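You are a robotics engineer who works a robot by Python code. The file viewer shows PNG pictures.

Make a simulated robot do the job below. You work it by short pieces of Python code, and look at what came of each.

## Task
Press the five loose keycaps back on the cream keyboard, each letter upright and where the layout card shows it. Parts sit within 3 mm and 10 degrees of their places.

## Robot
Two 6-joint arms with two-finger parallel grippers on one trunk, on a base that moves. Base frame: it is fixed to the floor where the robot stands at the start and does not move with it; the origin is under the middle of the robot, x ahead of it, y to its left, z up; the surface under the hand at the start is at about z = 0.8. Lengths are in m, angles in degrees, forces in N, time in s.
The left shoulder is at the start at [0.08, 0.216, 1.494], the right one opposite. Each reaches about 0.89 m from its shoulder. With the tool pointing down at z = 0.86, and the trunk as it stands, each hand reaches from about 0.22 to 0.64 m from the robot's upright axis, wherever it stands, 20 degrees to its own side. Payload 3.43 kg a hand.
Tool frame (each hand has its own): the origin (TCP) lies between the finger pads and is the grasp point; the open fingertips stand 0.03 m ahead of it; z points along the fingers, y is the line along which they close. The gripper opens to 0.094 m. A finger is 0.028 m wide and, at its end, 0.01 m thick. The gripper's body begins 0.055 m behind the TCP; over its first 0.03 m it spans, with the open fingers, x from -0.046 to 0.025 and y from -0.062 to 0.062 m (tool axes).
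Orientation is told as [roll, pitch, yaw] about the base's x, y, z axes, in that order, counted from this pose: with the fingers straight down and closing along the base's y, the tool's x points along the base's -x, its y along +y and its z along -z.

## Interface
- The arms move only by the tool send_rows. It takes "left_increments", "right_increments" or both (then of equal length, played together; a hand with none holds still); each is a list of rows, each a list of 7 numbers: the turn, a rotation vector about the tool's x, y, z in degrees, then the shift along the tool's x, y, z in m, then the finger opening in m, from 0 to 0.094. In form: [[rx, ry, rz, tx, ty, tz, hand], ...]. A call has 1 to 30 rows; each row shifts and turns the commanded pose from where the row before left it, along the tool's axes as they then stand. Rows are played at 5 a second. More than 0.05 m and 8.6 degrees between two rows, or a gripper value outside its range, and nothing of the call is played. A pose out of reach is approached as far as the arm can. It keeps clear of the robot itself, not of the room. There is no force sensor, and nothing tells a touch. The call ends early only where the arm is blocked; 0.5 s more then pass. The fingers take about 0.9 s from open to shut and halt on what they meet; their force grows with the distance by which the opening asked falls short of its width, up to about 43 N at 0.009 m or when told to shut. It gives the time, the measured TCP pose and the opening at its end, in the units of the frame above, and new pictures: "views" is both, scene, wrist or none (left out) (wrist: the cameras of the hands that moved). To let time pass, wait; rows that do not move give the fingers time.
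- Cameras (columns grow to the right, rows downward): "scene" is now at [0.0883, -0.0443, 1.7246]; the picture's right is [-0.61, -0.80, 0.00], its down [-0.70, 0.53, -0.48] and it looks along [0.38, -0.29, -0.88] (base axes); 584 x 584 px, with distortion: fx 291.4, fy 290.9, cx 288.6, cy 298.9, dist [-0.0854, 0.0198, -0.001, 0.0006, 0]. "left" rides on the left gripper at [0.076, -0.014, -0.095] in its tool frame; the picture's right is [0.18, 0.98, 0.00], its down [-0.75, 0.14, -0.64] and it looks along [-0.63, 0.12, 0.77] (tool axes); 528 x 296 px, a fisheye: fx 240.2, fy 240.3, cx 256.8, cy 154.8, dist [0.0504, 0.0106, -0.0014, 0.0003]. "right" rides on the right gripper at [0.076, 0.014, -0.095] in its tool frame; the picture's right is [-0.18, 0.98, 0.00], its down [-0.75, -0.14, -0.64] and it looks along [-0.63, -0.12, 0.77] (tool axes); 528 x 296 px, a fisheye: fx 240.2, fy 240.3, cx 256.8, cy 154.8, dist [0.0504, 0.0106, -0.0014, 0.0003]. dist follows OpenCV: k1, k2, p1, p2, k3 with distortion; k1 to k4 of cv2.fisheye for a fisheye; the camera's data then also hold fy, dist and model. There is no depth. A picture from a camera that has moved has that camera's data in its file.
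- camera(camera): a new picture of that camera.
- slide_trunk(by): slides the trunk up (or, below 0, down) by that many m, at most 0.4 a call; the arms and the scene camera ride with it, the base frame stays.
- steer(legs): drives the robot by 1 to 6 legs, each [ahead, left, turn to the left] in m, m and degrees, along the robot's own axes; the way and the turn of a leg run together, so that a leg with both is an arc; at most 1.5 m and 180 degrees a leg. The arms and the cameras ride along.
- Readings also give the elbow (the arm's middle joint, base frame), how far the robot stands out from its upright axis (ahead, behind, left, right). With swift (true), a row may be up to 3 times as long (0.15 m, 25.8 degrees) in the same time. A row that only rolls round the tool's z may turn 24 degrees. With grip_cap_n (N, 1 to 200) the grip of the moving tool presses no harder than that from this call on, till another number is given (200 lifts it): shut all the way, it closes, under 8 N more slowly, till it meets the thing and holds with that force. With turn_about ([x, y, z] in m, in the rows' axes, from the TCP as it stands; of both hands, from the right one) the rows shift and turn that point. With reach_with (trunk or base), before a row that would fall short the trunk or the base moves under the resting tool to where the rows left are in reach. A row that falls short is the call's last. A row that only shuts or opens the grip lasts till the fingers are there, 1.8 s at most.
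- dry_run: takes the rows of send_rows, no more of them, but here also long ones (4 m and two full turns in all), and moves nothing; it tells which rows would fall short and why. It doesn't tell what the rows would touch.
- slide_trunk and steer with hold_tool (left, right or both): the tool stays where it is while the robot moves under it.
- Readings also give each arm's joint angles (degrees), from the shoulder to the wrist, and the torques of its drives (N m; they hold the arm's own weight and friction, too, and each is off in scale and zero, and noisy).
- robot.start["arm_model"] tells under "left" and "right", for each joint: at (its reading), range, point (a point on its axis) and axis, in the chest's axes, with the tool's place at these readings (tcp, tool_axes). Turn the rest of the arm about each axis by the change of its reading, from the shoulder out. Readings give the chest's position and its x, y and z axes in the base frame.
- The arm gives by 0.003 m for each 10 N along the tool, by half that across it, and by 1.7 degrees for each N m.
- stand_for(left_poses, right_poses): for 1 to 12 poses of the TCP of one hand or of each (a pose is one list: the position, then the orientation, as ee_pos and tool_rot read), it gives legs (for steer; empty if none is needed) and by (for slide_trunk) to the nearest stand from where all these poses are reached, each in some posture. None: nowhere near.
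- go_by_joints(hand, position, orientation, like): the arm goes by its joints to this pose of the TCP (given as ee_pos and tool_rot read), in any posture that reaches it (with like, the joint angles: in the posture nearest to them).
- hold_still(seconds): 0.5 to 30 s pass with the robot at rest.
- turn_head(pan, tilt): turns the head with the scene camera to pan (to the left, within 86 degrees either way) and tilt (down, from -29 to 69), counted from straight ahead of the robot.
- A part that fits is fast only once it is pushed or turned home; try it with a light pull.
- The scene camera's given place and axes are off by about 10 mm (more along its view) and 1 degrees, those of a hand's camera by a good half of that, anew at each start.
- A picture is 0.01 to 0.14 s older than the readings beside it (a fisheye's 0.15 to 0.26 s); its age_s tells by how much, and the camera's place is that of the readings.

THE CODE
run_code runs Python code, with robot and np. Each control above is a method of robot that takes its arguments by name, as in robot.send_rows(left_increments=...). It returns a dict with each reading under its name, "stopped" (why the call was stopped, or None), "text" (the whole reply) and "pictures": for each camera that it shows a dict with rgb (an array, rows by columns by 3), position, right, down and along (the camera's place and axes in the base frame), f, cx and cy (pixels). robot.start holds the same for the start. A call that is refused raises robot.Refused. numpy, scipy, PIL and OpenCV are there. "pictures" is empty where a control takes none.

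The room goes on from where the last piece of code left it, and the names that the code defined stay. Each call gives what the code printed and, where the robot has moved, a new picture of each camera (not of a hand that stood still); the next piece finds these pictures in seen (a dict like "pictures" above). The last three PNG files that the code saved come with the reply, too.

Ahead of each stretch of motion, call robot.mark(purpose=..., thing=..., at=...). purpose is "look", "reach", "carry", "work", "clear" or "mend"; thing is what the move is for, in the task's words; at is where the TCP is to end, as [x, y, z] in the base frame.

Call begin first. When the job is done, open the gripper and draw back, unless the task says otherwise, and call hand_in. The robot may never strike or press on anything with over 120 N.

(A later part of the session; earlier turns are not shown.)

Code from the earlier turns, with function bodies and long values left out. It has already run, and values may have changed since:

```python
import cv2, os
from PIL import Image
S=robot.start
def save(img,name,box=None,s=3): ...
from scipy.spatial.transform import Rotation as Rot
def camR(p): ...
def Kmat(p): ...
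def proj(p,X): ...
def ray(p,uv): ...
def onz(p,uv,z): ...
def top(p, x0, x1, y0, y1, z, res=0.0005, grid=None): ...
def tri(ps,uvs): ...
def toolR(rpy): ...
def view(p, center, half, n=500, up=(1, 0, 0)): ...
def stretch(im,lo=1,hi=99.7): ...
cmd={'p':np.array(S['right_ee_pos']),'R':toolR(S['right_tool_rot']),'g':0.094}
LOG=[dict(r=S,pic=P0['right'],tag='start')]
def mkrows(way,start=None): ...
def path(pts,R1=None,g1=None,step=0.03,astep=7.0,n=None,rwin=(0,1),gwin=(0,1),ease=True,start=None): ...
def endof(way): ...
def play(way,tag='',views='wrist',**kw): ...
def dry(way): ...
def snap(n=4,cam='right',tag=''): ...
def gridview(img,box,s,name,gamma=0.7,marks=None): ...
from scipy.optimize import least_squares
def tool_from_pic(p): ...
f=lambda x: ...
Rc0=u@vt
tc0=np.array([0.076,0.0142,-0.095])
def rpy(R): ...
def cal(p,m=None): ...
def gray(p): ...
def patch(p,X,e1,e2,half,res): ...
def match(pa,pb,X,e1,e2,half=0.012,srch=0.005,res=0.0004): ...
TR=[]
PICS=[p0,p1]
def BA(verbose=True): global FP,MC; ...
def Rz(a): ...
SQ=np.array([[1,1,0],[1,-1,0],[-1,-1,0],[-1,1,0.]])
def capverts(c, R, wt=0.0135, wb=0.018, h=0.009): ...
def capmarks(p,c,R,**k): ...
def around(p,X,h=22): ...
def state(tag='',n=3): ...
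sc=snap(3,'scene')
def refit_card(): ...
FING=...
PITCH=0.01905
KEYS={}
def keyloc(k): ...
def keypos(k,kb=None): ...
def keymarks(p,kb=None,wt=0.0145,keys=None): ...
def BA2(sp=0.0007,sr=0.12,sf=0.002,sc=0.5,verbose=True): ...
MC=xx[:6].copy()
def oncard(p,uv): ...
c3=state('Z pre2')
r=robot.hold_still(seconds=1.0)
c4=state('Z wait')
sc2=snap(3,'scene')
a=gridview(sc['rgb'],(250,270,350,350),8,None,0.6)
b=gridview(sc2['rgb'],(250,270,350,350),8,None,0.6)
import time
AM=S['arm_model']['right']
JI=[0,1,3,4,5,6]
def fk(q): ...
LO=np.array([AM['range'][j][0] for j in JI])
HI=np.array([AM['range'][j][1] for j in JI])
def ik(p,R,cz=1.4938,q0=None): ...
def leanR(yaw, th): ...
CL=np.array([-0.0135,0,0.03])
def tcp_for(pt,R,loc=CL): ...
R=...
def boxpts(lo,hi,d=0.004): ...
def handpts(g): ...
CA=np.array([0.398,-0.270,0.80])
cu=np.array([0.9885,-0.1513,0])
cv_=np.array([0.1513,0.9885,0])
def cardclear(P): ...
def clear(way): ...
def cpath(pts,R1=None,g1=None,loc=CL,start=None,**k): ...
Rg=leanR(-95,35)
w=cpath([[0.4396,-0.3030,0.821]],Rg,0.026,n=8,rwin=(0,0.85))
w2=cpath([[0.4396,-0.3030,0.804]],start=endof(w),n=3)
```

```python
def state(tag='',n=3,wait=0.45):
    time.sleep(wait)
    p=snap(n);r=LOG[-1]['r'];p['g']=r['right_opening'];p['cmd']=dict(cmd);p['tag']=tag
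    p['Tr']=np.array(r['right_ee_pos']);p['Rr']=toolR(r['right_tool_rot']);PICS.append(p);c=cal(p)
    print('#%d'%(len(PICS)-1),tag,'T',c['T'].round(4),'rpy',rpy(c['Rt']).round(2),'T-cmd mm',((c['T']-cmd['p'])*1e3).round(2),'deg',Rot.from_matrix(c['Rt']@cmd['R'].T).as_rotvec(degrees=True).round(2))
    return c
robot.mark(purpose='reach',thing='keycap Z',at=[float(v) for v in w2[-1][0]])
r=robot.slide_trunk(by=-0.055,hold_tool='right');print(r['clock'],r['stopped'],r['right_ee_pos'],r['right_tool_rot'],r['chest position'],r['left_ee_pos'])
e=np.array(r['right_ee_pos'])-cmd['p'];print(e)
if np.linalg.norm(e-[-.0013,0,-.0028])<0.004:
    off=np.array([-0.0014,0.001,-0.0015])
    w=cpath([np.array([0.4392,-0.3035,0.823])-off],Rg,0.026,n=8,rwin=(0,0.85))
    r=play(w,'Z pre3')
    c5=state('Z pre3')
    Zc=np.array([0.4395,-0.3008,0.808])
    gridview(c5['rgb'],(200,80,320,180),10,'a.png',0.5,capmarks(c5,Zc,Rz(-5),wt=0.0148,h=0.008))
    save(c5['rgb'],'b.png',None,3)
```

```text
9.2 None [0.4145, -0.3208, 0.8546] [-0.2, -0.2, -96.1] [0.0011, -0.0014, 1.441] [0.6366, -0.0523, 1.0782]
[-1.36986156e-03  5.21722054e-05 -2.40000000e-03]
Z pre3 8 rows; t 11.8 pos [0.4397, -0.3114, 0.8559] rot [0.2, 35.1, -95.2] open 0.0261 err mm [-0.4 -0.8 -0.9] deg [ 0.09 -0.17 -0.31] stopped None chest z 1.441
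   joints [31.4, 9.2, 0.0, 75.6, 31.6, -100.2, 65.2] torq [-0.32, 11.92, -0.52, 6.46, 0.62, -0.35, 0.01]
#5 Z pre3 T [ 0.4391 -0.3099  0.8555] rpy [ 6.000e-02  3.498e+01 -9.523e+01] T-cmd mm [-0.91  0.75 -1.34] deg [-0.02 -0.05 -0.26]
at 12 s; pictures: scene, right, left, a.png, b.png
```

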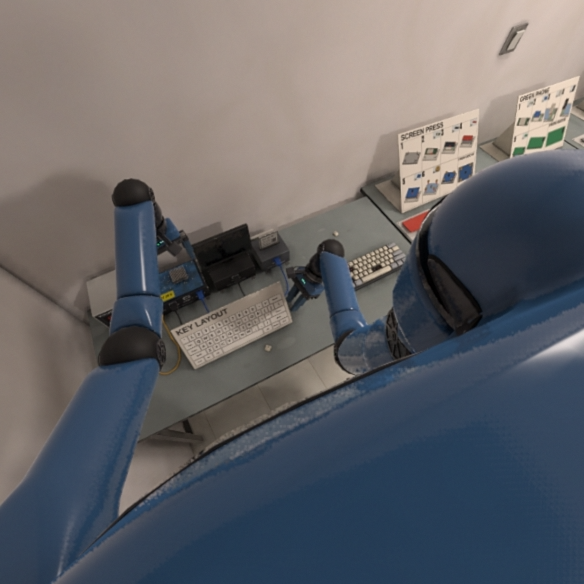

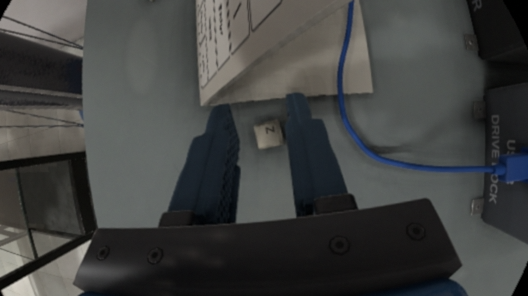

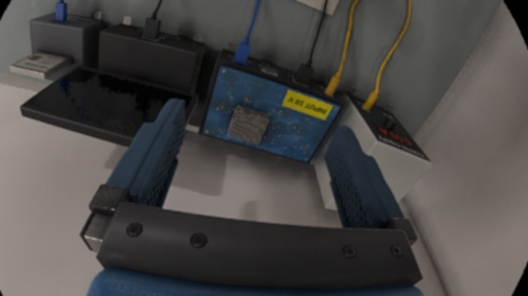

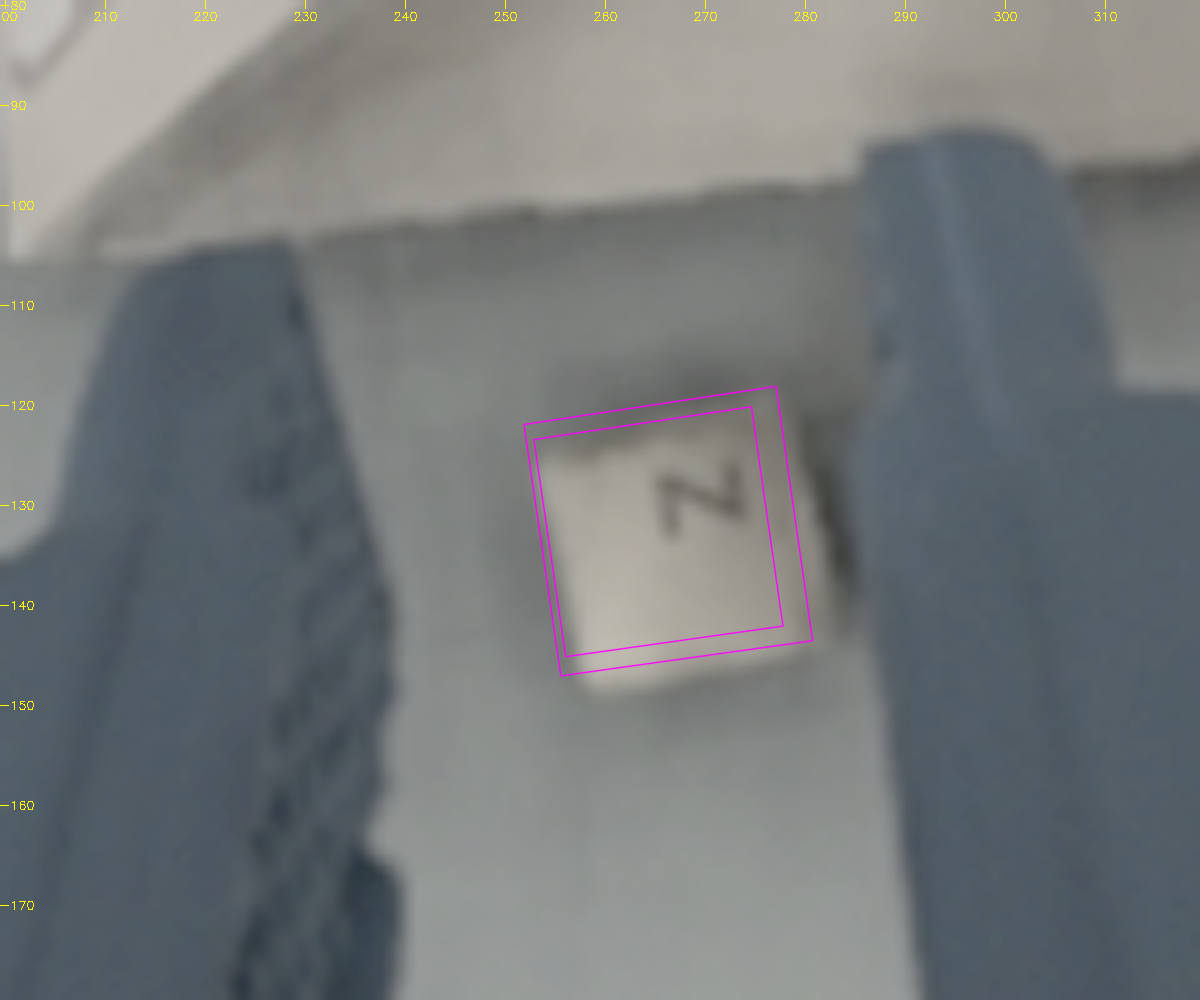

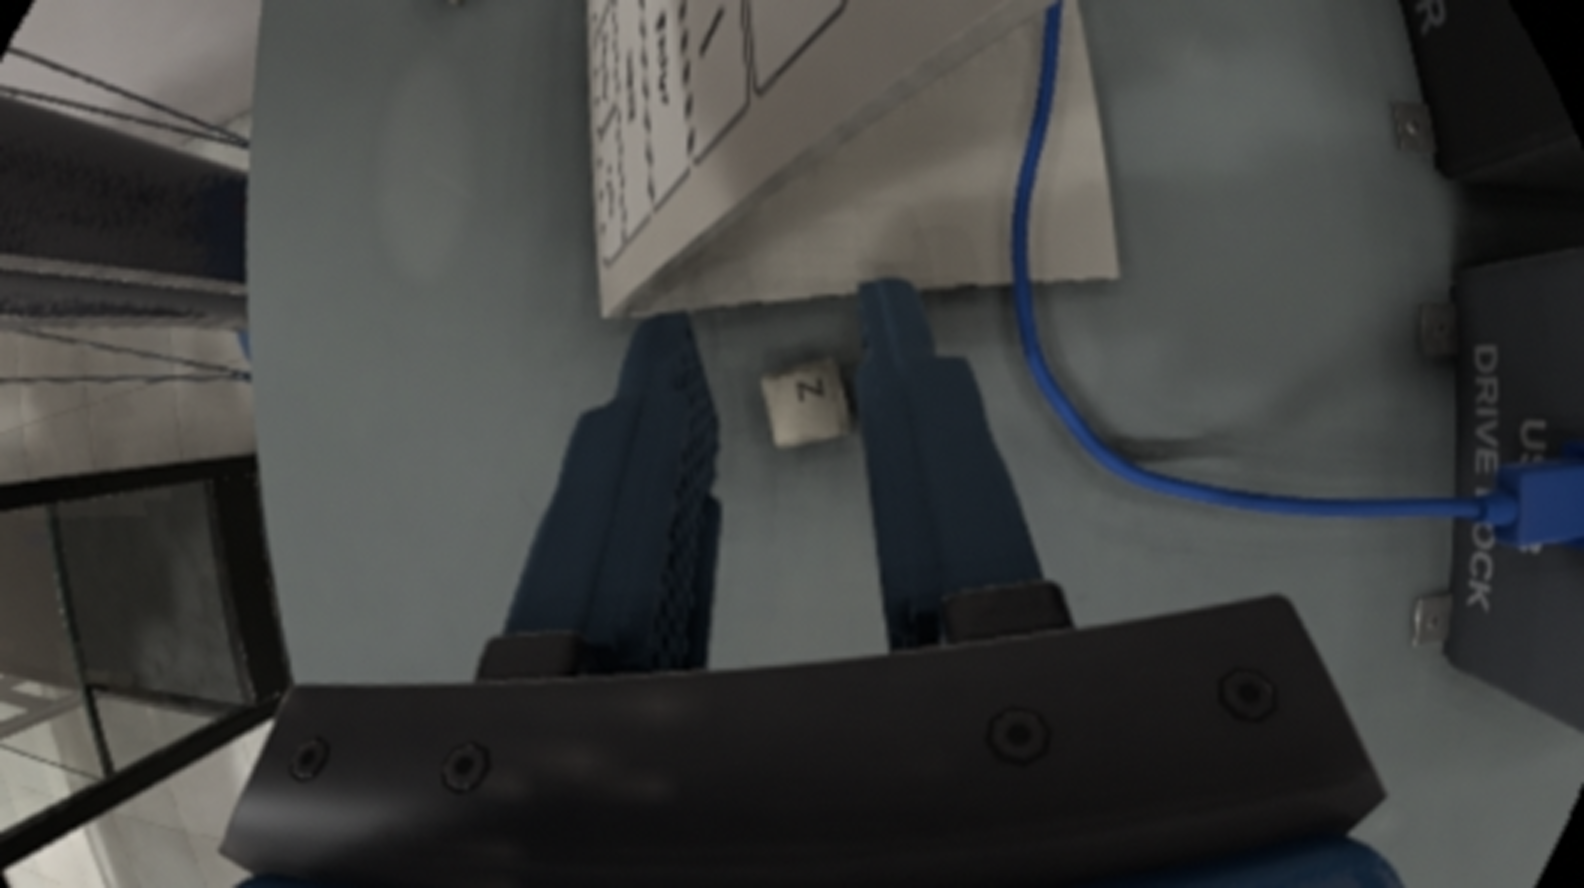

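```python
r=robot.hold_still(seconds=0.5);LOG.append(dict(r=r));print(r['right_ee_pos'],r['right_tool_rot'],r['right_opening'])
c6=state('Z pre3b',wait=0,n=4)
gridview(stretch(c6['rgb'],0.5,99.9),(225,85,305,165),14,'a.png',0.8)
ims=[gridview(c['rgb'],around(c,[0.398,-0.270,0.802],12),16,None,0.7) for c in [cal(PICS[i]) for i in(0,1,2,4,6)]]
ims2=[gridview(c['rgb'],around(c,[0.523,-0.288,0.802],12),16,None,0.7) for c in [cal(PICS[i]) for i in(0,1,1,1,6)]]
Image.fromarray(np.vstack([np.hstack(ims[:4]),np.hstack([ims[4],ims2[0],ims2[1],ims2[4]])])).save('b.png')
```

```text
[0.4398, -0.3115, 0.8559] [0.2, 35.1, -95.2] 0.0261
#6 Z pre3b T [ 0.4392 -0.3101  0.8554] rpy [ 5.000e-02  3.498e+01 -9.524e+01] T-cmd mm [-0.83  0.55 -1.44] deg [-0.02 -0.04 -0.27]
at 12 s; pictures: scene, a.png, b.png
```

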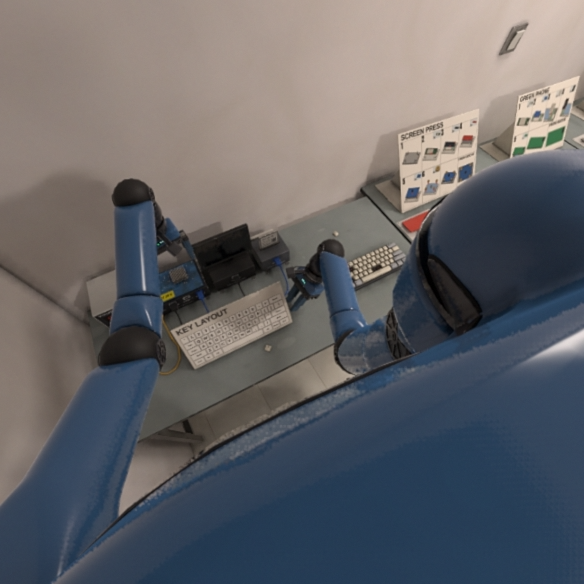

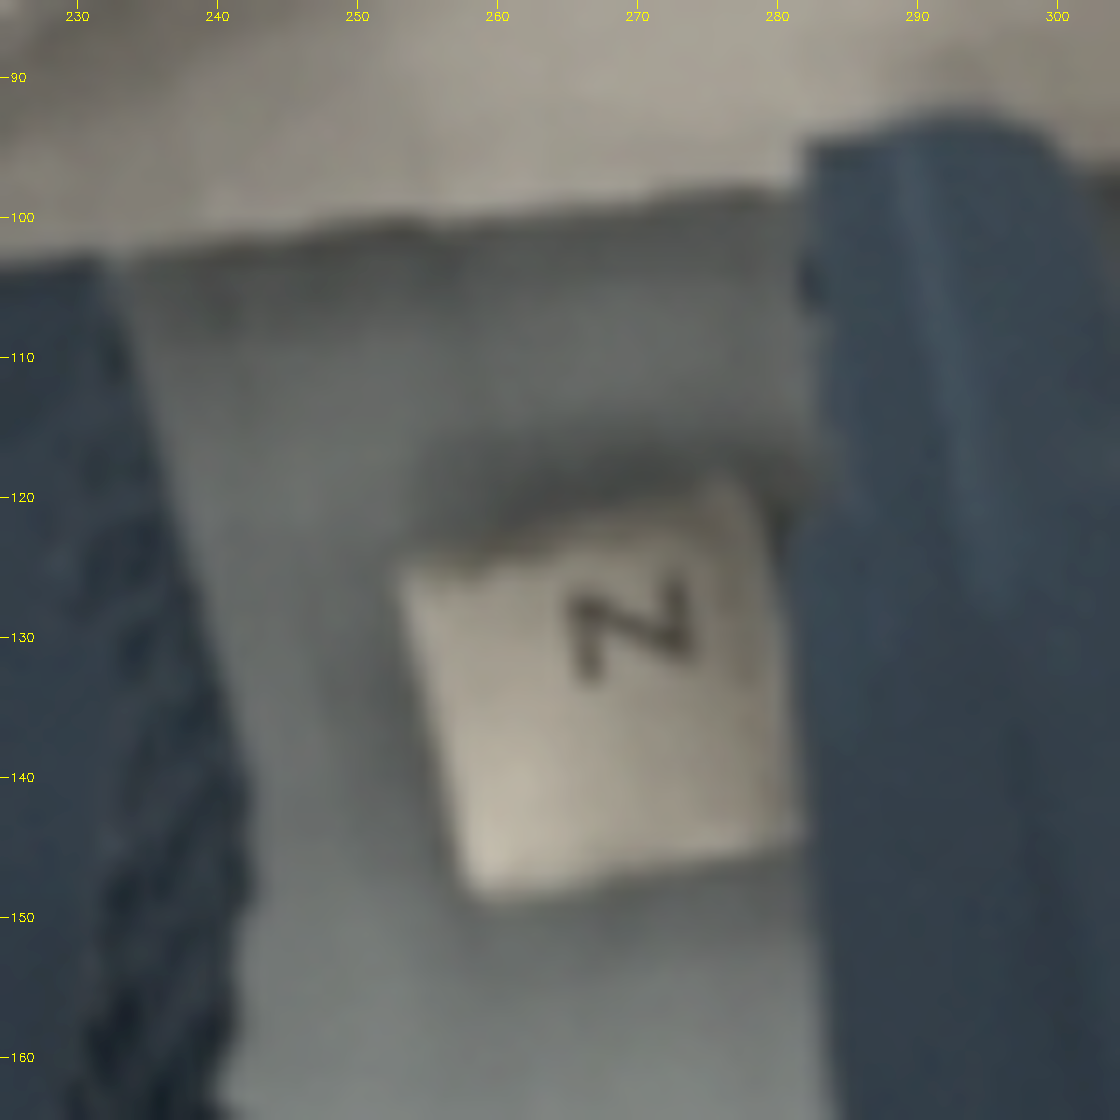

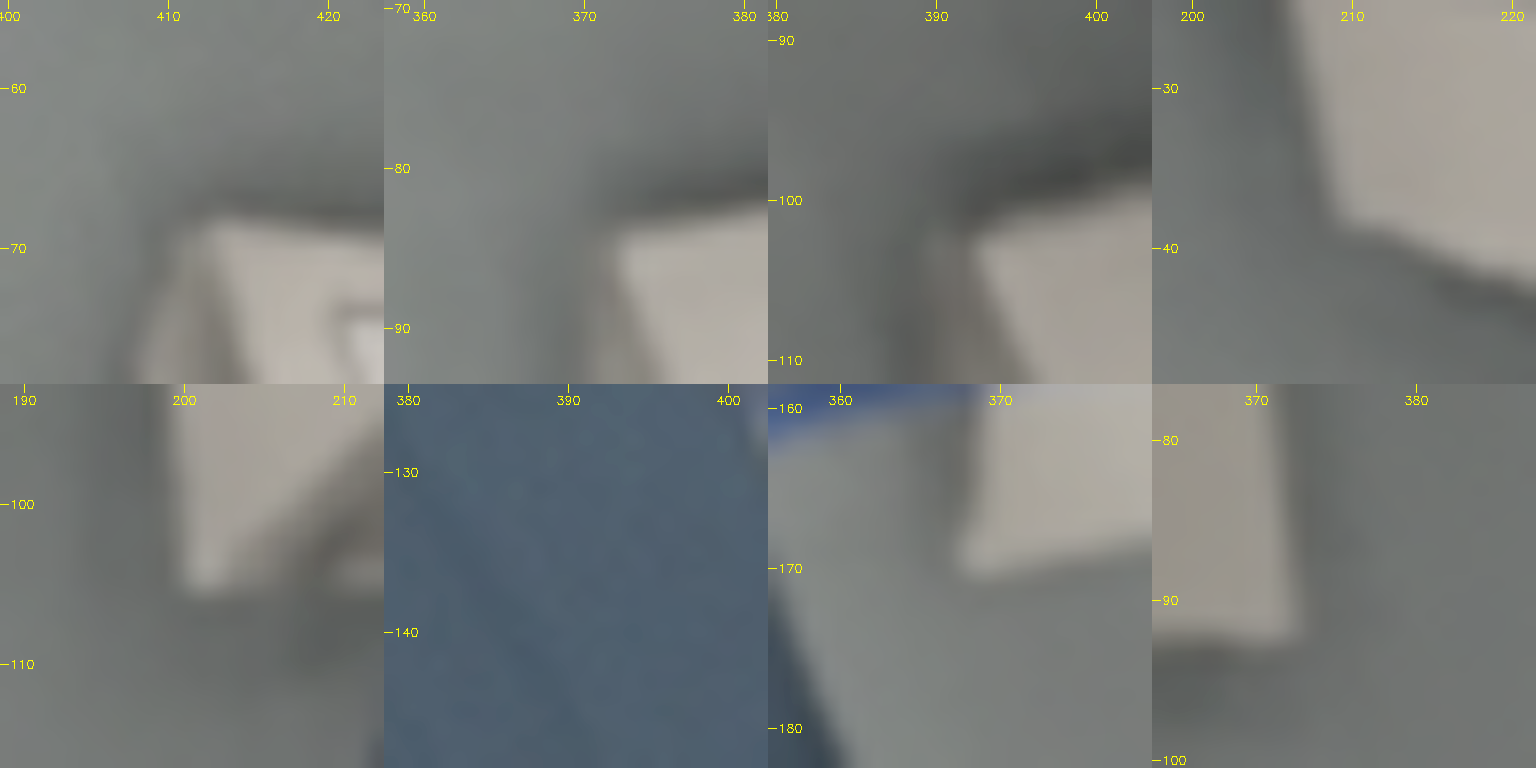

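```python
for i,r_ in ((0,S),(1,LOG[1]['r']),(2,LOG[2]['r']),(3,LOG[3]['r'])):
    PICS[i]['Tr']=np.array(r_['right_ee_pos']);PICS[i]['Rr']=toolR(r_['right_tool_rot'])
PICS[4]['Tr']=np.array([0.4146,-0.3211,0.8543]);PICS[4]['Rr']=toolR([-0.2,-0.2,-96.1])
BIAS=np.array([-0.0002,0.0013,0.0])
def cal(p,m=None):
    m=MC if m is None else m
    q=dict(p)
    if '_T' not in p:
        R=camR(p);u,_,vt=np.linalg.svd(R);R=u@vt
        Rt=R@Rc0.T;t=p['position']-Rt@tc0
        if p.get('Tr') is not None:
            t=0.5*(t+p['Tr']+BIAS);Rt=Rot.from_matrix([Rt,p['Rr']]).mean().as_matrix()
        p['_T'],p['_R']=t,Rt
    t,Rt=p['_T'],p['_R']
    R2=Rt@Rc0@Rot.from_rotvec(m[:3]).as_matrix()
    q.update(position=t+Rt@(tc0+m[3:6]),right=R2[:,0],down=R2[:,1],along=R2[:,2],T=t,Rt=Rt);return q
TR.append(dict(obs={0:np.array([412.2,68.1]),1:np.array([371.8,83.9]),2:np.array([392.0,102.0]),4:np.array([209.3,38.0]),6:np.array([200.0,105.6])},kind='cc',c=.5))
TR.append(dict(obs={1:np.array([367.2,170.7]),6:np.array([373.0,92.7])},kind='cb',c=.5))
TR.append(dict(obs={4:np.array([282.5,82.2]),6:np.array([257.8,149.3])},kind='zc',c=.5))
FING+=[(6,0.026,[.014,-1,.03],(232.0,102.7),.5),(6,0.026,[.014,1,.03],(281.9,94.3),.5),(6,0.026,[-.014,-1,.03],(242.6,140.0),1)]
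xx,cs,XX=BA2(sp=0.0005,sr=0.1)
print(XX[-3:].round(4))
MC=xx[:6].copy();FP=xx[6:8].copy()
for t,X in zip(TR,XX): t['X']=X
c=cs[6]
for z in(0.807,0.809):
    q=onz(c,[[253.0,125.5],[275.5,122.0],[279.0,145.6],[257.8,149.3]],z);print(z,q.round(4),q.mean(0).round(4),np.linalg.norm(q-np.roll(q,1,0),axis=1).round(4))
print('corner now',(c['T']+c['Rt']@CL).round(4))
Image.fromarray(top(c,0.425,0.455,-0.317,-0.287,0.808,0.00004,0.005)).save('a.png')
```

```text
cost 33.8 rot [-0.08 -0.92 -0.74] [0.23 0.2  0.16] t [-4.83 -0.66  6.22] [0.7  0.42 0.88] fp [-0.59  0.95] intr [-0.01  0.19  0.1 ]
[[ 0.04  0.    0.01 -0.32 -0.12 -0.02]
 [-0.1   0.07 -0.01  0.23 -0.1  -0.46]
 [ 0.01 -0.04  0.03 -0.02  0.22  0.46]
 [ 0.   -0.   -0.    0.   -0.    0.  ]
 [-0.   -0.01 -0.    0.21 -0.05 -0.03]
 [ 0.    0.   -0.    0.    0.    0.  ]
 [ 0.    0.   -0.01 -0.1   0.06  0.04]]
kb z 0.8276 cap z [0.8082 0.8083 0.8079] 0.0011
[[ 0.398  -0.2704  0.8044]
 [ 0.5207 -0.2899  0.8014]
 [ 0.4311 -0.3109  0.8013]]
0.807 [[ 0.4325 -0.2941  0.807 ]
 [ 0.4479 -0.2954  0.807 ]
 [ 0.4465 -0.3114  0.807 ]
 [ 0.4319 -0.3106  0.807 ]] [ 0.4397 -0.3029  0.807 ] [0.0165 0.0155 0.0161 0.0147]
0.809 [[ 0.4327 -0.2942  0.809 ]
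 [ 0.4479 -0.2955  0.809 ]
 [ 0.4466 -0.3113  0.809 ]
 [ 0.4322 -0.3106  0.809 ]] [ 0.4399 -0.3029  0.809 ] [0.0163 0.0153 0.0159 0.0145]
corner now [ 0.4399 -0.3039  0.8234]
at 12 s; pictures: a.png
```

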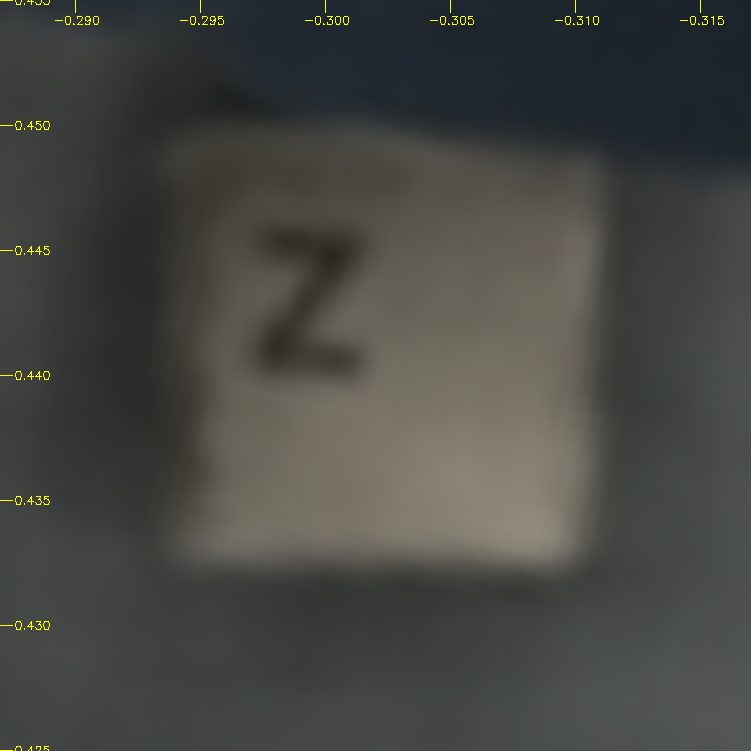

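```python
TR.pop()
def still(way,n,g=None):
    p,R,g0=way[-1];return way+[(p,R,g0 if g is None else g)]*n
d=np.array([0.4403,-0.3033,0.804])-(c['T']+c['Rt']@CL)
w=cpath([cmd['p']+cmd['R']@CL+d],leanR(-93,35),n=4)
w=still(still(w,1),1,0.0);w=still(w,2)
r=play(w,'Z grasp',grip_cap_n=15)
c7=state('Z grasp',wait=0)
print('corner',(c7['T']+c7['Rt']@CL).round(4))
gridview(stretch(c7['rgb'],0.5,99.9),(225,85,305,165),14,'a.png',0.7)
```

```text
Z grasp 8 rows; t 15.1 pos [0.4397, -0.3095, 0.8376] rot [0.2, 35.0, -93.0] open 0.0152 err mm [-0.9  0.5  0.1] deg [-0.01 -0.16 -0.11] stopped None chest z 1.441
   joints [31.0, 10.6, 0.0, 70.4, 30.9, -97.6, 61.7] torq [-0.42, 11.46, -0.48, 6.17, 0.44, -0.2, -0.03]
#7 Z grasp T [ 0.4395 -0.3086  0.8373] rpy [  0.24  34.95 -93.03] T-cmd mm [-1.11  1.41 -0.13] deg [-0.06 -0.19 -0.17]
corner [ 0.44   -0.3025  0.805 ]
at 15 s; pictures: scene, right, a.png
```

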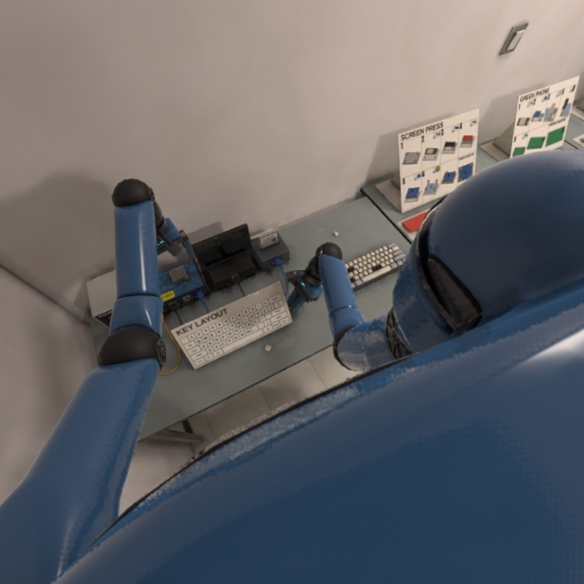

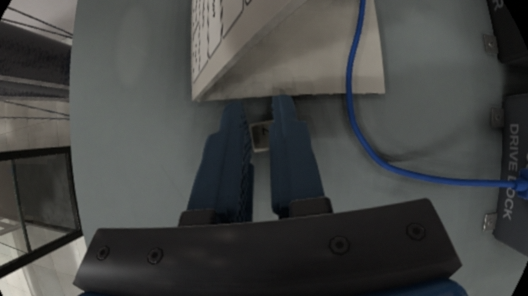

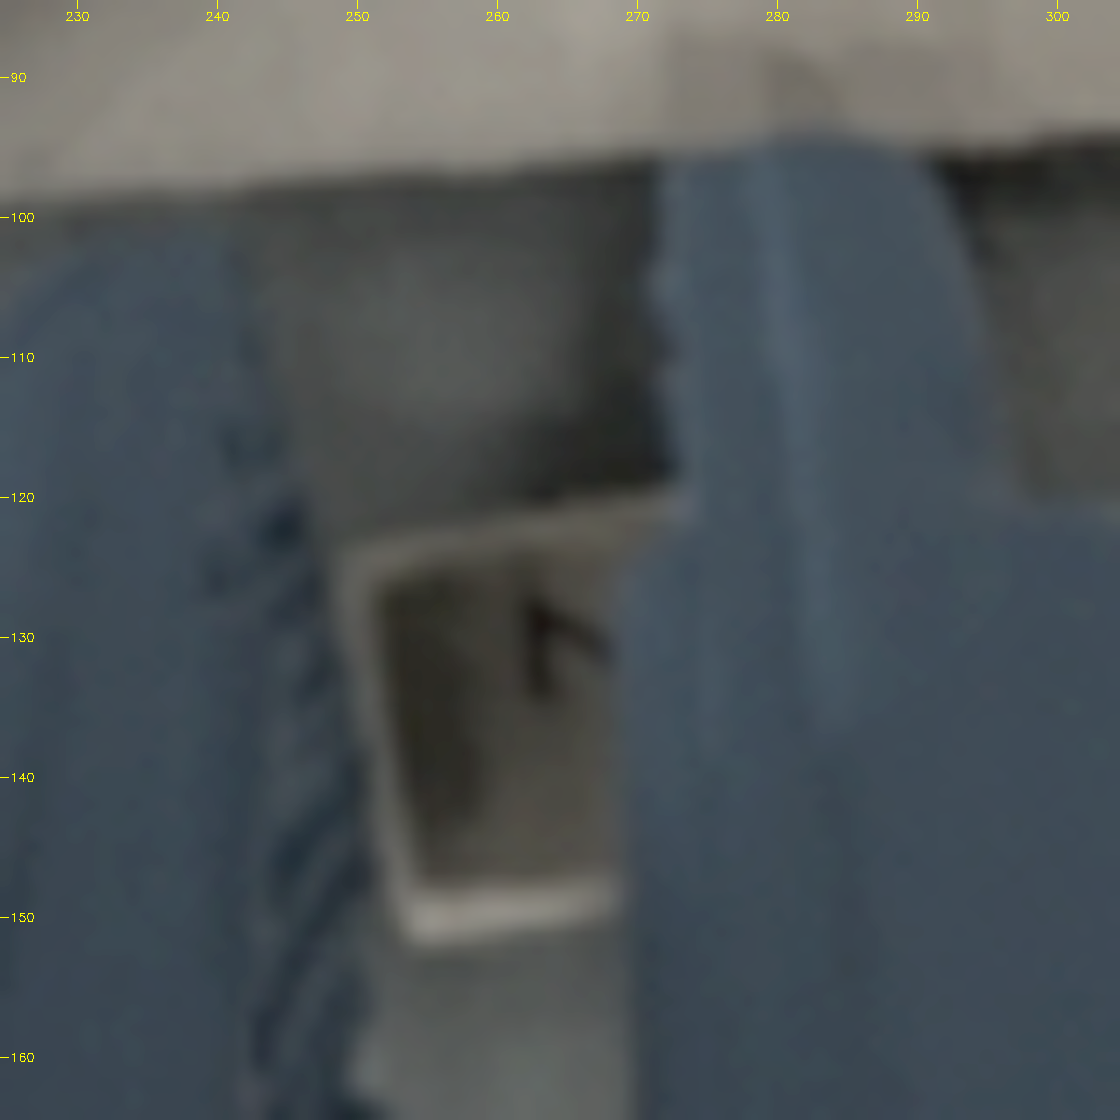

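```python
for t in TR:
    if t['kind'][0]=='s': print(t['kind'],t['X'].round(4))
st={t['kind'][1]:t['X'] for t in TR if t['kind'][0]=='s'}
s=least_squares(lambda x:np.concatenate([(keypos(k,np.array([x[0],x[1],0,x[2]]))-X)[:2] for k,X in st.items()]),[0.4,-0.61,-9.4]);print(s.x,s.fun.round(4))
KB=np.array([s.x[0],s.x[1],0.8276,s.x[2]])
gridview(cs[0]['rgb'],(80,60,290,145),7,'a.png',0.8,keymarks(cs[0]))
hz=keypos('Z');print(hz)
Rp=leanR(KB[3]-90,35)
off=np.array([-0.001,0.001,-0.001])
w=cpath([[0.440,-0.315,0.852],[0.41,-0.47,0.86],hz+[0,0,0.019]-off],Rp,step=0.03,rwin=(0.2,0.9));w=still(w,3)
clear(w[:4]);dry(w)
robot.mark(purpose='carry',thing='keycap Z',at=[float(v) for v in tcp_for(hz,Rp)])
r=play(w,'Z over')
c8=state('Z over',wait=0)
print('corner',(c8['T']+c8['Rt']@CL).round(4))
gridview(c8['rgb'],(160,30,370,200),7,'b.png',0.7,keymarks(c8))
```

```text
sZ [ 0.398  -0.5244  0.8203]
sM [ 0.3803 -0.6374  0.8216]
sN [ 0.3823 -0.6183  0.8221]
sE [ 0.4322 -0.5533  0.8212]
[ 0.40254187 -0.61656946 -9.03763485] [-0.      0.0002 -0.0003  0.0003  0.0007 -0.     -0.0003 -0.0004]
[ 0.39794244 -0.52421289  0.8276    ]
f-1 card mm [ 7. 11. 24. 48.] zmin 0.8161
f+1 card mm [ 6. 10. 23. 47.] zmin 0.8161
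body card mm [42. 47. 60. 84.] zmin 0.8674
cam card mm [14. 27. 48. 68.] zmin 0.954
every row is in reach
Z over 15 rows; t 18.2 pos [0.3968, -0.5304, 0.8788] rot [0.2, 34.8, -98.9] open 0.0152 err mm [-1.2  0.9 -1.1] deg [-0.22 -0.13  0.02] stopped None chest z 1.441
   joints [55.3, 31.4, 0.0, 46.5, 24.0, -103.4, 44.0] torq [-0.5, 17.22, -0.46, 6.2, 0.46, -0.59, 0.06]
#8 Z over T [ 0.3962 -0.5293  0.8788] rpy [ 6.000e-02  3.481e+01 -9.892e+01] T-cmd mm [-1.79  2.02 -1.1 ] deg [-0.2  -0.02  0.08]
corner [ 0.3972 -0.5233  0.8465]
at 18 s; pictures: scene, right, a.png, b.png
```

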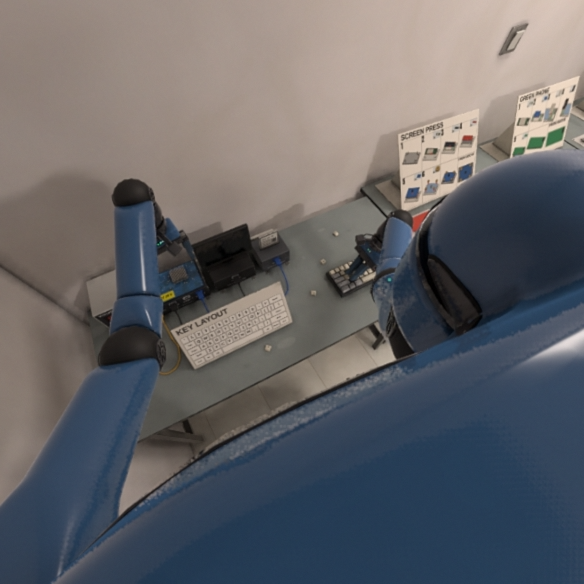

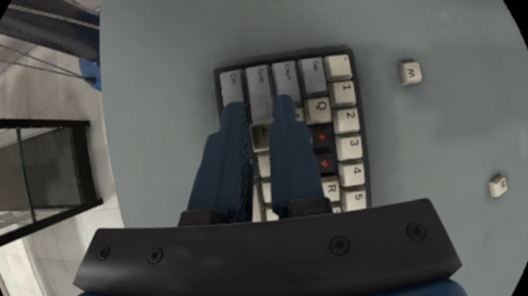

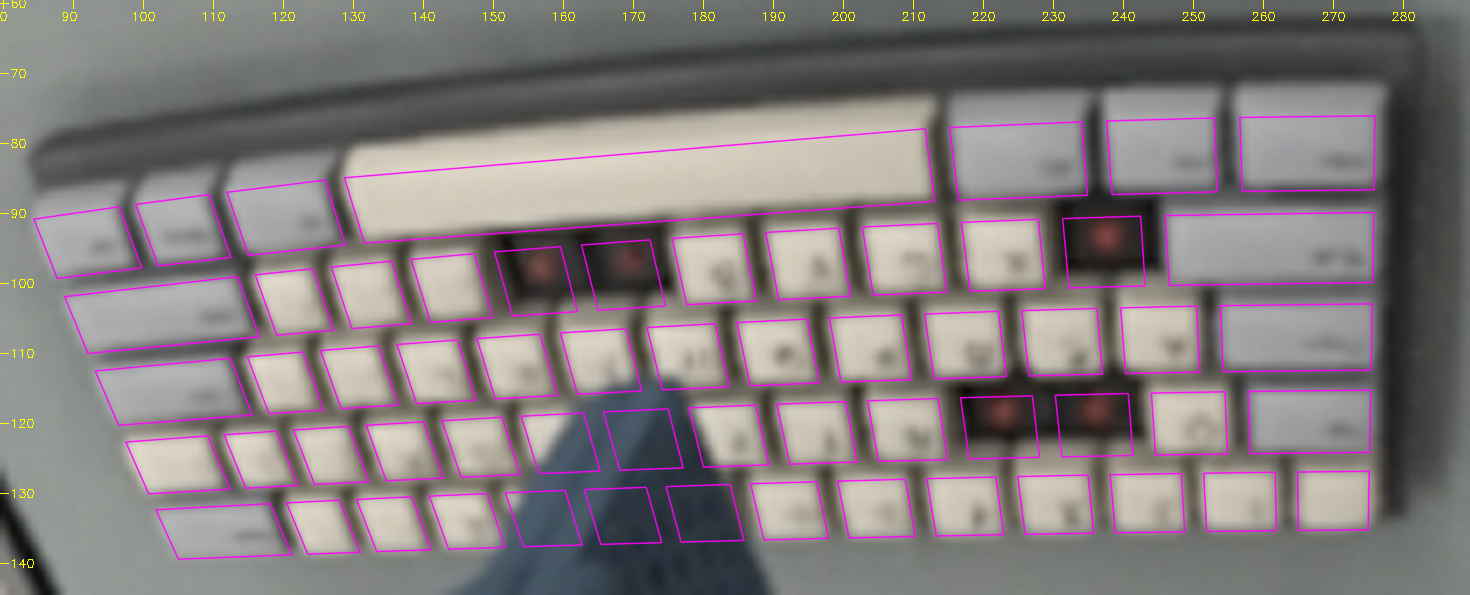

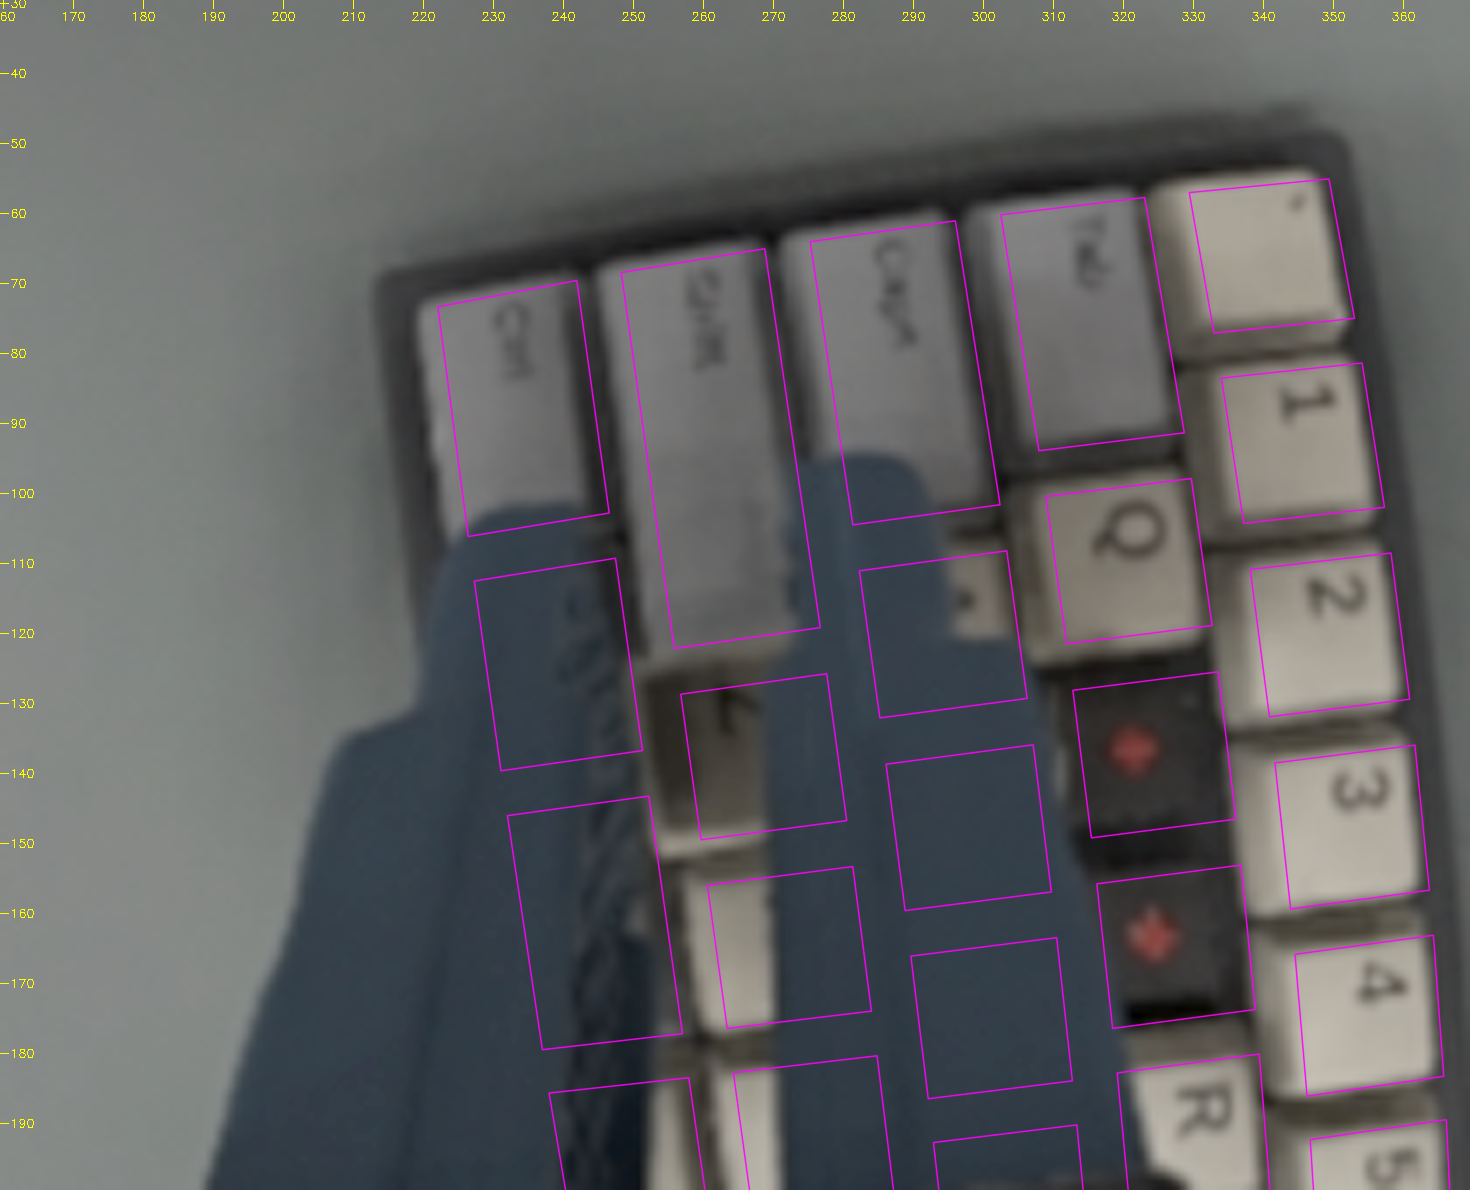

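```python
import scipy.sparse as sps
from scipy.sparse.linalg import lsqr
def frustum_faces(c,R,wx,wy,dx,dy,h):
    t=c+(SQ*[wx/2,wy/2,0])@R.T;b=c+(SQ*[wx/2+dx,wy/2+dy,0]-[0,0,h])@R.T
    return [np.array([t[i],t[(i+1)%4],b[(i+1)%4],b[i]]) for i in range(4)]+[t]
def facing(F,cen,pos):
    n=np.cross(F[1]-F[0],F[2]-F[1]);n*=np.sign(n@(F.mean(0)-cen));return n@(pos-F[0])>0
SS=6
def labels(p,polys,box):
    H,W=box[3]-box[1],box[2]-box[0];L=np.zeros((H*SS,W*SS),np.uint16)
    if not polys: return L
    uv=proj(p,np.array([F for F,_ in polys]));q=((uv-box[:2]+.5)*SS-.5)*16
    for Q,(F,i) in zip(q,polys): cv2.fillConvexPoly(L,Q.round().astype(np.int32),int(i),cv2.LINE_8,4)
    return L
def shade(L,val,sig=0.75):
    im=val[L].astype(np.float32);im=cv2.resize(im,(L.shape[1]//SS,L.shape[0]//SS),interpolation=cv2.INTER_AREA)
    return cv2.GaussianBlur(im,(0,0),sig)
def facevals(L,G,M,n,val=None):
    up=lambda a:np.repeat(np.repeat(a,SS,0),SS,1).ravel()
    Lr=L.ravel();Mu=up(M);cnt=np.bincount(Lr,Mu,n)+3
    if val is None: val=(np.bincount(Lr,up(G*M),n)+3*G[M>0].mean())/cnt
    for it in range(5): val=val+np.bincount(Lr,up((G-shade(L,val))*M),n)/cnt
    return val
def fingermask(p,g,box,grow=3):
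    m=np.zeros(p['rgb'].shape[:2],np.uint8)
    for s in(-1,1):
        for lo,hi in(([-.014,g/2+.0007,0.008],[.014,g/2+.0115,.03]),([-.015,g/2,-.06],[.015,g/2+.017,.012])):
            P=boxpts(lo,hi,0.01)*[1,s,1];uv=proj(p,p['T']+P@p['Rt'].T)
            cv2.fillConvexPoly(m,cv2.convexHull(uv.round().astype(np.int32)),1)
    cv2.fillPoly(m,[np.array([[60,296],[95,227],[230,222],[428,197],[470,270],[470,296]])],1)
    m=cv2.dilate(m,np.ones((2*grow+1,)*2,np.uint8));return m[box[1]:box[3],box[0]:box[2]]
DIM=dict(wx=0.0145,wy=0.0148,wb=0.018,h=0.008)
EMPTY=set('ZNMWE')
def kbpolys(p,kb,dim,empty):
    R=Rz(kb[3]);o=[];ks=sorted(KEYS,key=lambda k:-np.linalg.norm((keypos(k,kb)-p['position'])[:2]))
    case=kb[:3]+(SQ*[2.5*PITCH+0.004,7.5*PITCH+0.004,0]-[0,0,0.012])@R.T
    idx={k:i for i,k in enumerate(KEYS)};sides=[];tops=[]
    for k in ks:
        c=keypos(k,kb);i=2+idx[k]*5
        if k in empty:
            for a,b in((.002,.0007),(.0007,.002)): sides.insert(0,(c+(SQ*[a,b,0]-[0,0,dim.get('st',0.0062)])@R.T,i))
            continue
        Fs=frustum_faces(c,R,dim['wx'],dim['wy']+(KEYS[k][2]-1)*PITCH,(dim['wb']-dim['wx'])/2,(dim['wb']-dim['wy'])/2,dim['h'])
        for j in range(4):
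            if facing(Fs[j],c-[0,0,.004],p['position']): sides.append((Fs[j],i+j))
        tops.append((Fs[4],i+4))
    return sides+tops
def fitkb(p,kb0=None,free=(0,1,2,3),dims=(),near=None,rad=0.09,held=False,empty=None,name='a.png',skip=(),box=None):
    kb0=np.array(KB if kb0 is None else kb0,float);empty=EMPTY if empty is None else empty
    R=Rz(kb0[3]);case=kb0[:3]+(boxpts([-2.5*PITCH-.003,-7.5*PITCH-.003,-0.009],[2.5*PITCH+.003,7.5*PITCH+.003,0],0.003))@R.T
    if near: case=case[np.linalg.norm((case-keypos(near,kb0))[:,:2],axis=1)<rad]
    uv=proj(p,case);uv=uv[(uv[:,0]>25)&(uv[:,0]<500)&(uv[:,1]>2)&(uv[:,1]<228)]
    box=np.r_[uv.min(0)-1,uv.max(0)+2].astype(int)
    M=np.zeros((box[3]-box[1],box[2]-box[0]),np.uint8);q=(uv-box[:2]).round().astype(int);M[q[:,1],q[:,0]]=1
    M=cv2.morphologyEx(M,cv2.MORPH_CLOSE,np.ones((9,9),np.uint8));M[fingermask(p,p['g'],box)>0]=0
    if held: 
        u=proj(p,p['T']+p['Rt']@held_loc)-box[:2];cv2.circle(M,tuple(int(v) for v in u),22,0,-1)
    for k in skip: cv2.circle(M,tuple(int(v) for v in proj(p,keypos(k,kb0))-box[:2]),20,0,-1)
    G=gray(p)[box[1]:box[3],box[0]:box[2]];M=M.astype(np.float32);n=2+5*len(KEYS)
    def unpack(x):
        kb=kb0.copy();kb[list(free)]+=x[:len(free)]*np.array([1e-3,1e-3,1e-3,0.5])[list(free)];d=dict(DIM)
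        for k,v in zip(dims,x[len(free):]): d[k]=d.get(k,0.0062)+v*1e-3
        return kb,d
    x=np.zeros(len(free)+len(dims))
    for it in range(7):
        L=labels(p,kbpolys(p,*unpack(x),empty),box);val=facevals(L,G,M,n);I=shade(L,val);e=(G-I)
        W=M/np.sqrt(1+(e/15)**2);J=[]
        for j in range(len(x)):
            d=np.zeros(len(x));d[j]=0.25
            J.append(((shade(labels(p,kbpolys(p,*unpack(x+d),empty),box),val)-shade(labels(p,kbpolys(p,*unpack(x-d),empty),box),val))/0.5*W).ravel())
        dx=np.linalg.lstsq(np.array(J).T,(e*W).ravel(),rcond=None)[0];x+=np.clip(dx*1.4,-1,1)
        if np.abs(dx).max()<0.015: break
    kb,d=unpack(x);print('kb',kb.round(4),{k:round(d[k]*1e3,2) for k in dims},'rms',np.sqrt((e**2*M).sum()/M.sum()).round(1),'it',it,dx.round(2))
    if name:
        s=max(2,int(780/G.shape[1]));Image.fromarray(cv2.resize(np.clip(np.hstack([G,I*M])*1.3,0,255).astype(np.uint8),None,fx=s,fy=s,interpolation=cv2.INTER_CUBIC)).save(name)
    return kb,d
held_loc=CL+Rp.T@[0,0,0.003]
t0=time.time()
kb8,d8=fitkb(c8,near='Z',held=True,dims=('wx','wy','wb','h'))
kb0_,d0=fitkb(cal(PICS[0]),name='b.png',dims=('wx','wy','wb','h'))
print(time.time()-t0, keypos('Z',kb8),keypos('Z',kb0_))
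```

```text
kb [ 0.4013 -0.616   0.8295 -8.8996] {'wx': np.float64(14.26), 'wy': np.float64(14.15), 'wb': np.float64(17.29), 'h': np.float64(7.43)} rms 13.6 it 6 [-0.02  0.01  0.04 -0.    0.02 -0.02  0.02 -0.05]
Traceback (most recent call last):
  File "code24", line 81, in <module>
    kb0_,d0=fitkb(cal(PICS[0]),name='b.png',dims=('wx','wy','wb','h'))
            ~~~~~^^^^^^^^^^^^^^^^^^^^^^^^^^^^^^^^^^^^^^^^^^^^^^^^^^^^^
  File "code24", line 56, in fitkb
    M=cv2.morphologyEx(M,cv2.MORPH_CLOSE,np.ones((9,9),np.uint8));M[fingermask(p,p['g'],box)>0]=0
                                                                                 ~^^^^^
KeyError: 'g'
at 18 s; pictures: a.png
```

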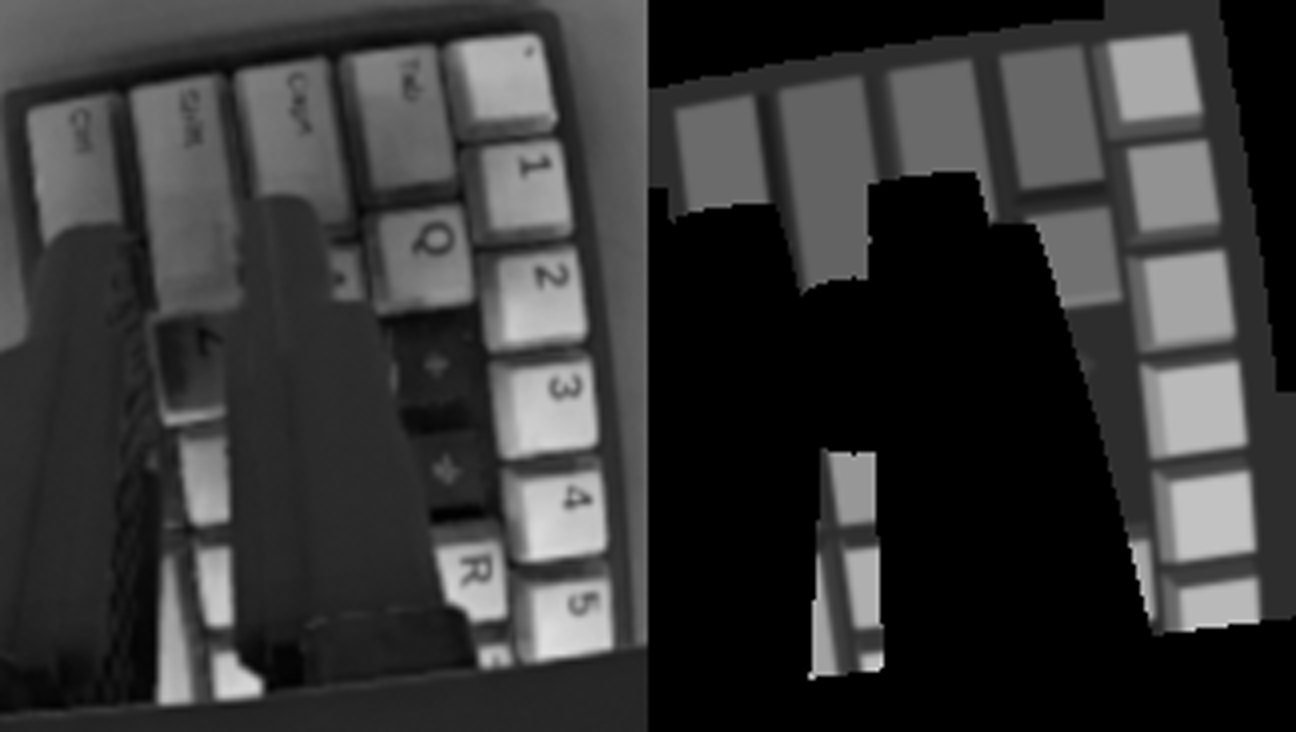

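```python
PICS[0]['g']=0.094;PICS[1]['g']=0.04;PICS[2]['g']=0.03
DIM=dict(wx=0.0142,wy=0.0142,wb=0.0175,h=0.008)
kb8,_=fitkb(c8,kb8,near='Z',held=True,name=None)
kb0_,d0=fitkb(cal(PICS[0]),name='b.png',dims=('wx','wy','h'))
kb1_,d1=fitkb(cal(PICS[1]),name=None)
for k in(kb8,kb0_,kb1_): print(keypos('Z',k).round(4))
def redspot(p,X,h=6):
    u,v=proj(p,X).round().astype(int);a=p.get('f32',p['rgb']).astype(float)[v-h:v+h+1,u-h:u+h+1]
    w=a[...,0]-0.5*(a[...,1]+a[...,2]);w=np.clip(w-0.35*w.max(),0,None);Y,X_=np.mgrid[v-h:v+h+1,u-h:u+h+1]
    return np.array([(w*X_).sum(),(w*Y).sum()])/w.sum()
for k in 'WE':
    a=redspot(c8,keypos(k,kb8)-[0,0,.006]);b=redspot(cal(PICS[0]),keypos(k,kb0_)-[0,0,.006],4)
    print(k,a,onz(c8,a,kb8[2]-0.006)-keypos(k,kb8),tri([c8,cal(PICS[0])],[a,b]))
cc_=np.array([0.3972,-0.5230,0.8495])
a=gridview(stretch(c8['rgb'],0.5,99),(240,115,285,160),16,None,0.7,capmarks(c8,cc_,Rz(-8.9),wt=0.0142,wb=0.0175,h=0.008))
b=gridview(stretch(c7['rgb'],0.5,99.9),(240,115,285,160),16,None,0.7,capmarks(c8,cc_,Rz(-8.9),wt=0.0142,wb=0.0175,h=0.008))
Image.fromarray(np.hstack([a,b])).save('a.png')
```

```text
kb [ 0.4013 -0.616   0.8296 -8.8944] {} rms 13.4 it 1 [ 0. -0.  0.  0.]
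kb [ 0.4011 -0.6158  0.8296 -9.0141] {'wx': np.float64(14.34), 'wy': np.float64(14.35), 'h': np.float64(7.46)} rms 18.3 it 6 [-0.02  0.02  0.04  0.    0.01 -0.01 -0.02]
kb [ 0.4013 -0.6159  0.8282 -9.1382] {} rms 17.3 it 5 [0.   0.   0.   0.01]
[ 0.3964 -0.5236  0.8296]
[ 0.3964 -0.5234  0.8296]
[ 0.3968 -0.5236  0.8282]
W [321.52153293 136.64883321] [[ 0.00014672  0.00011413 -0.006     ]] (array([ 0.43334252, -0.53400436,  0.8247933 ]), [array([ 0. , -0.1]), array([-0., -0.])])
E [324.42802172 163.49068411] [[-3.34471196e-05  1.69804242e-04 -6.00000000e-03]] (array([ 0.4302084 , -0.55268002,  0.8248852 ]), [array([0., 0.]), array([ 0., -0.])])
at 18 s; pictures: b.png, a.png
```

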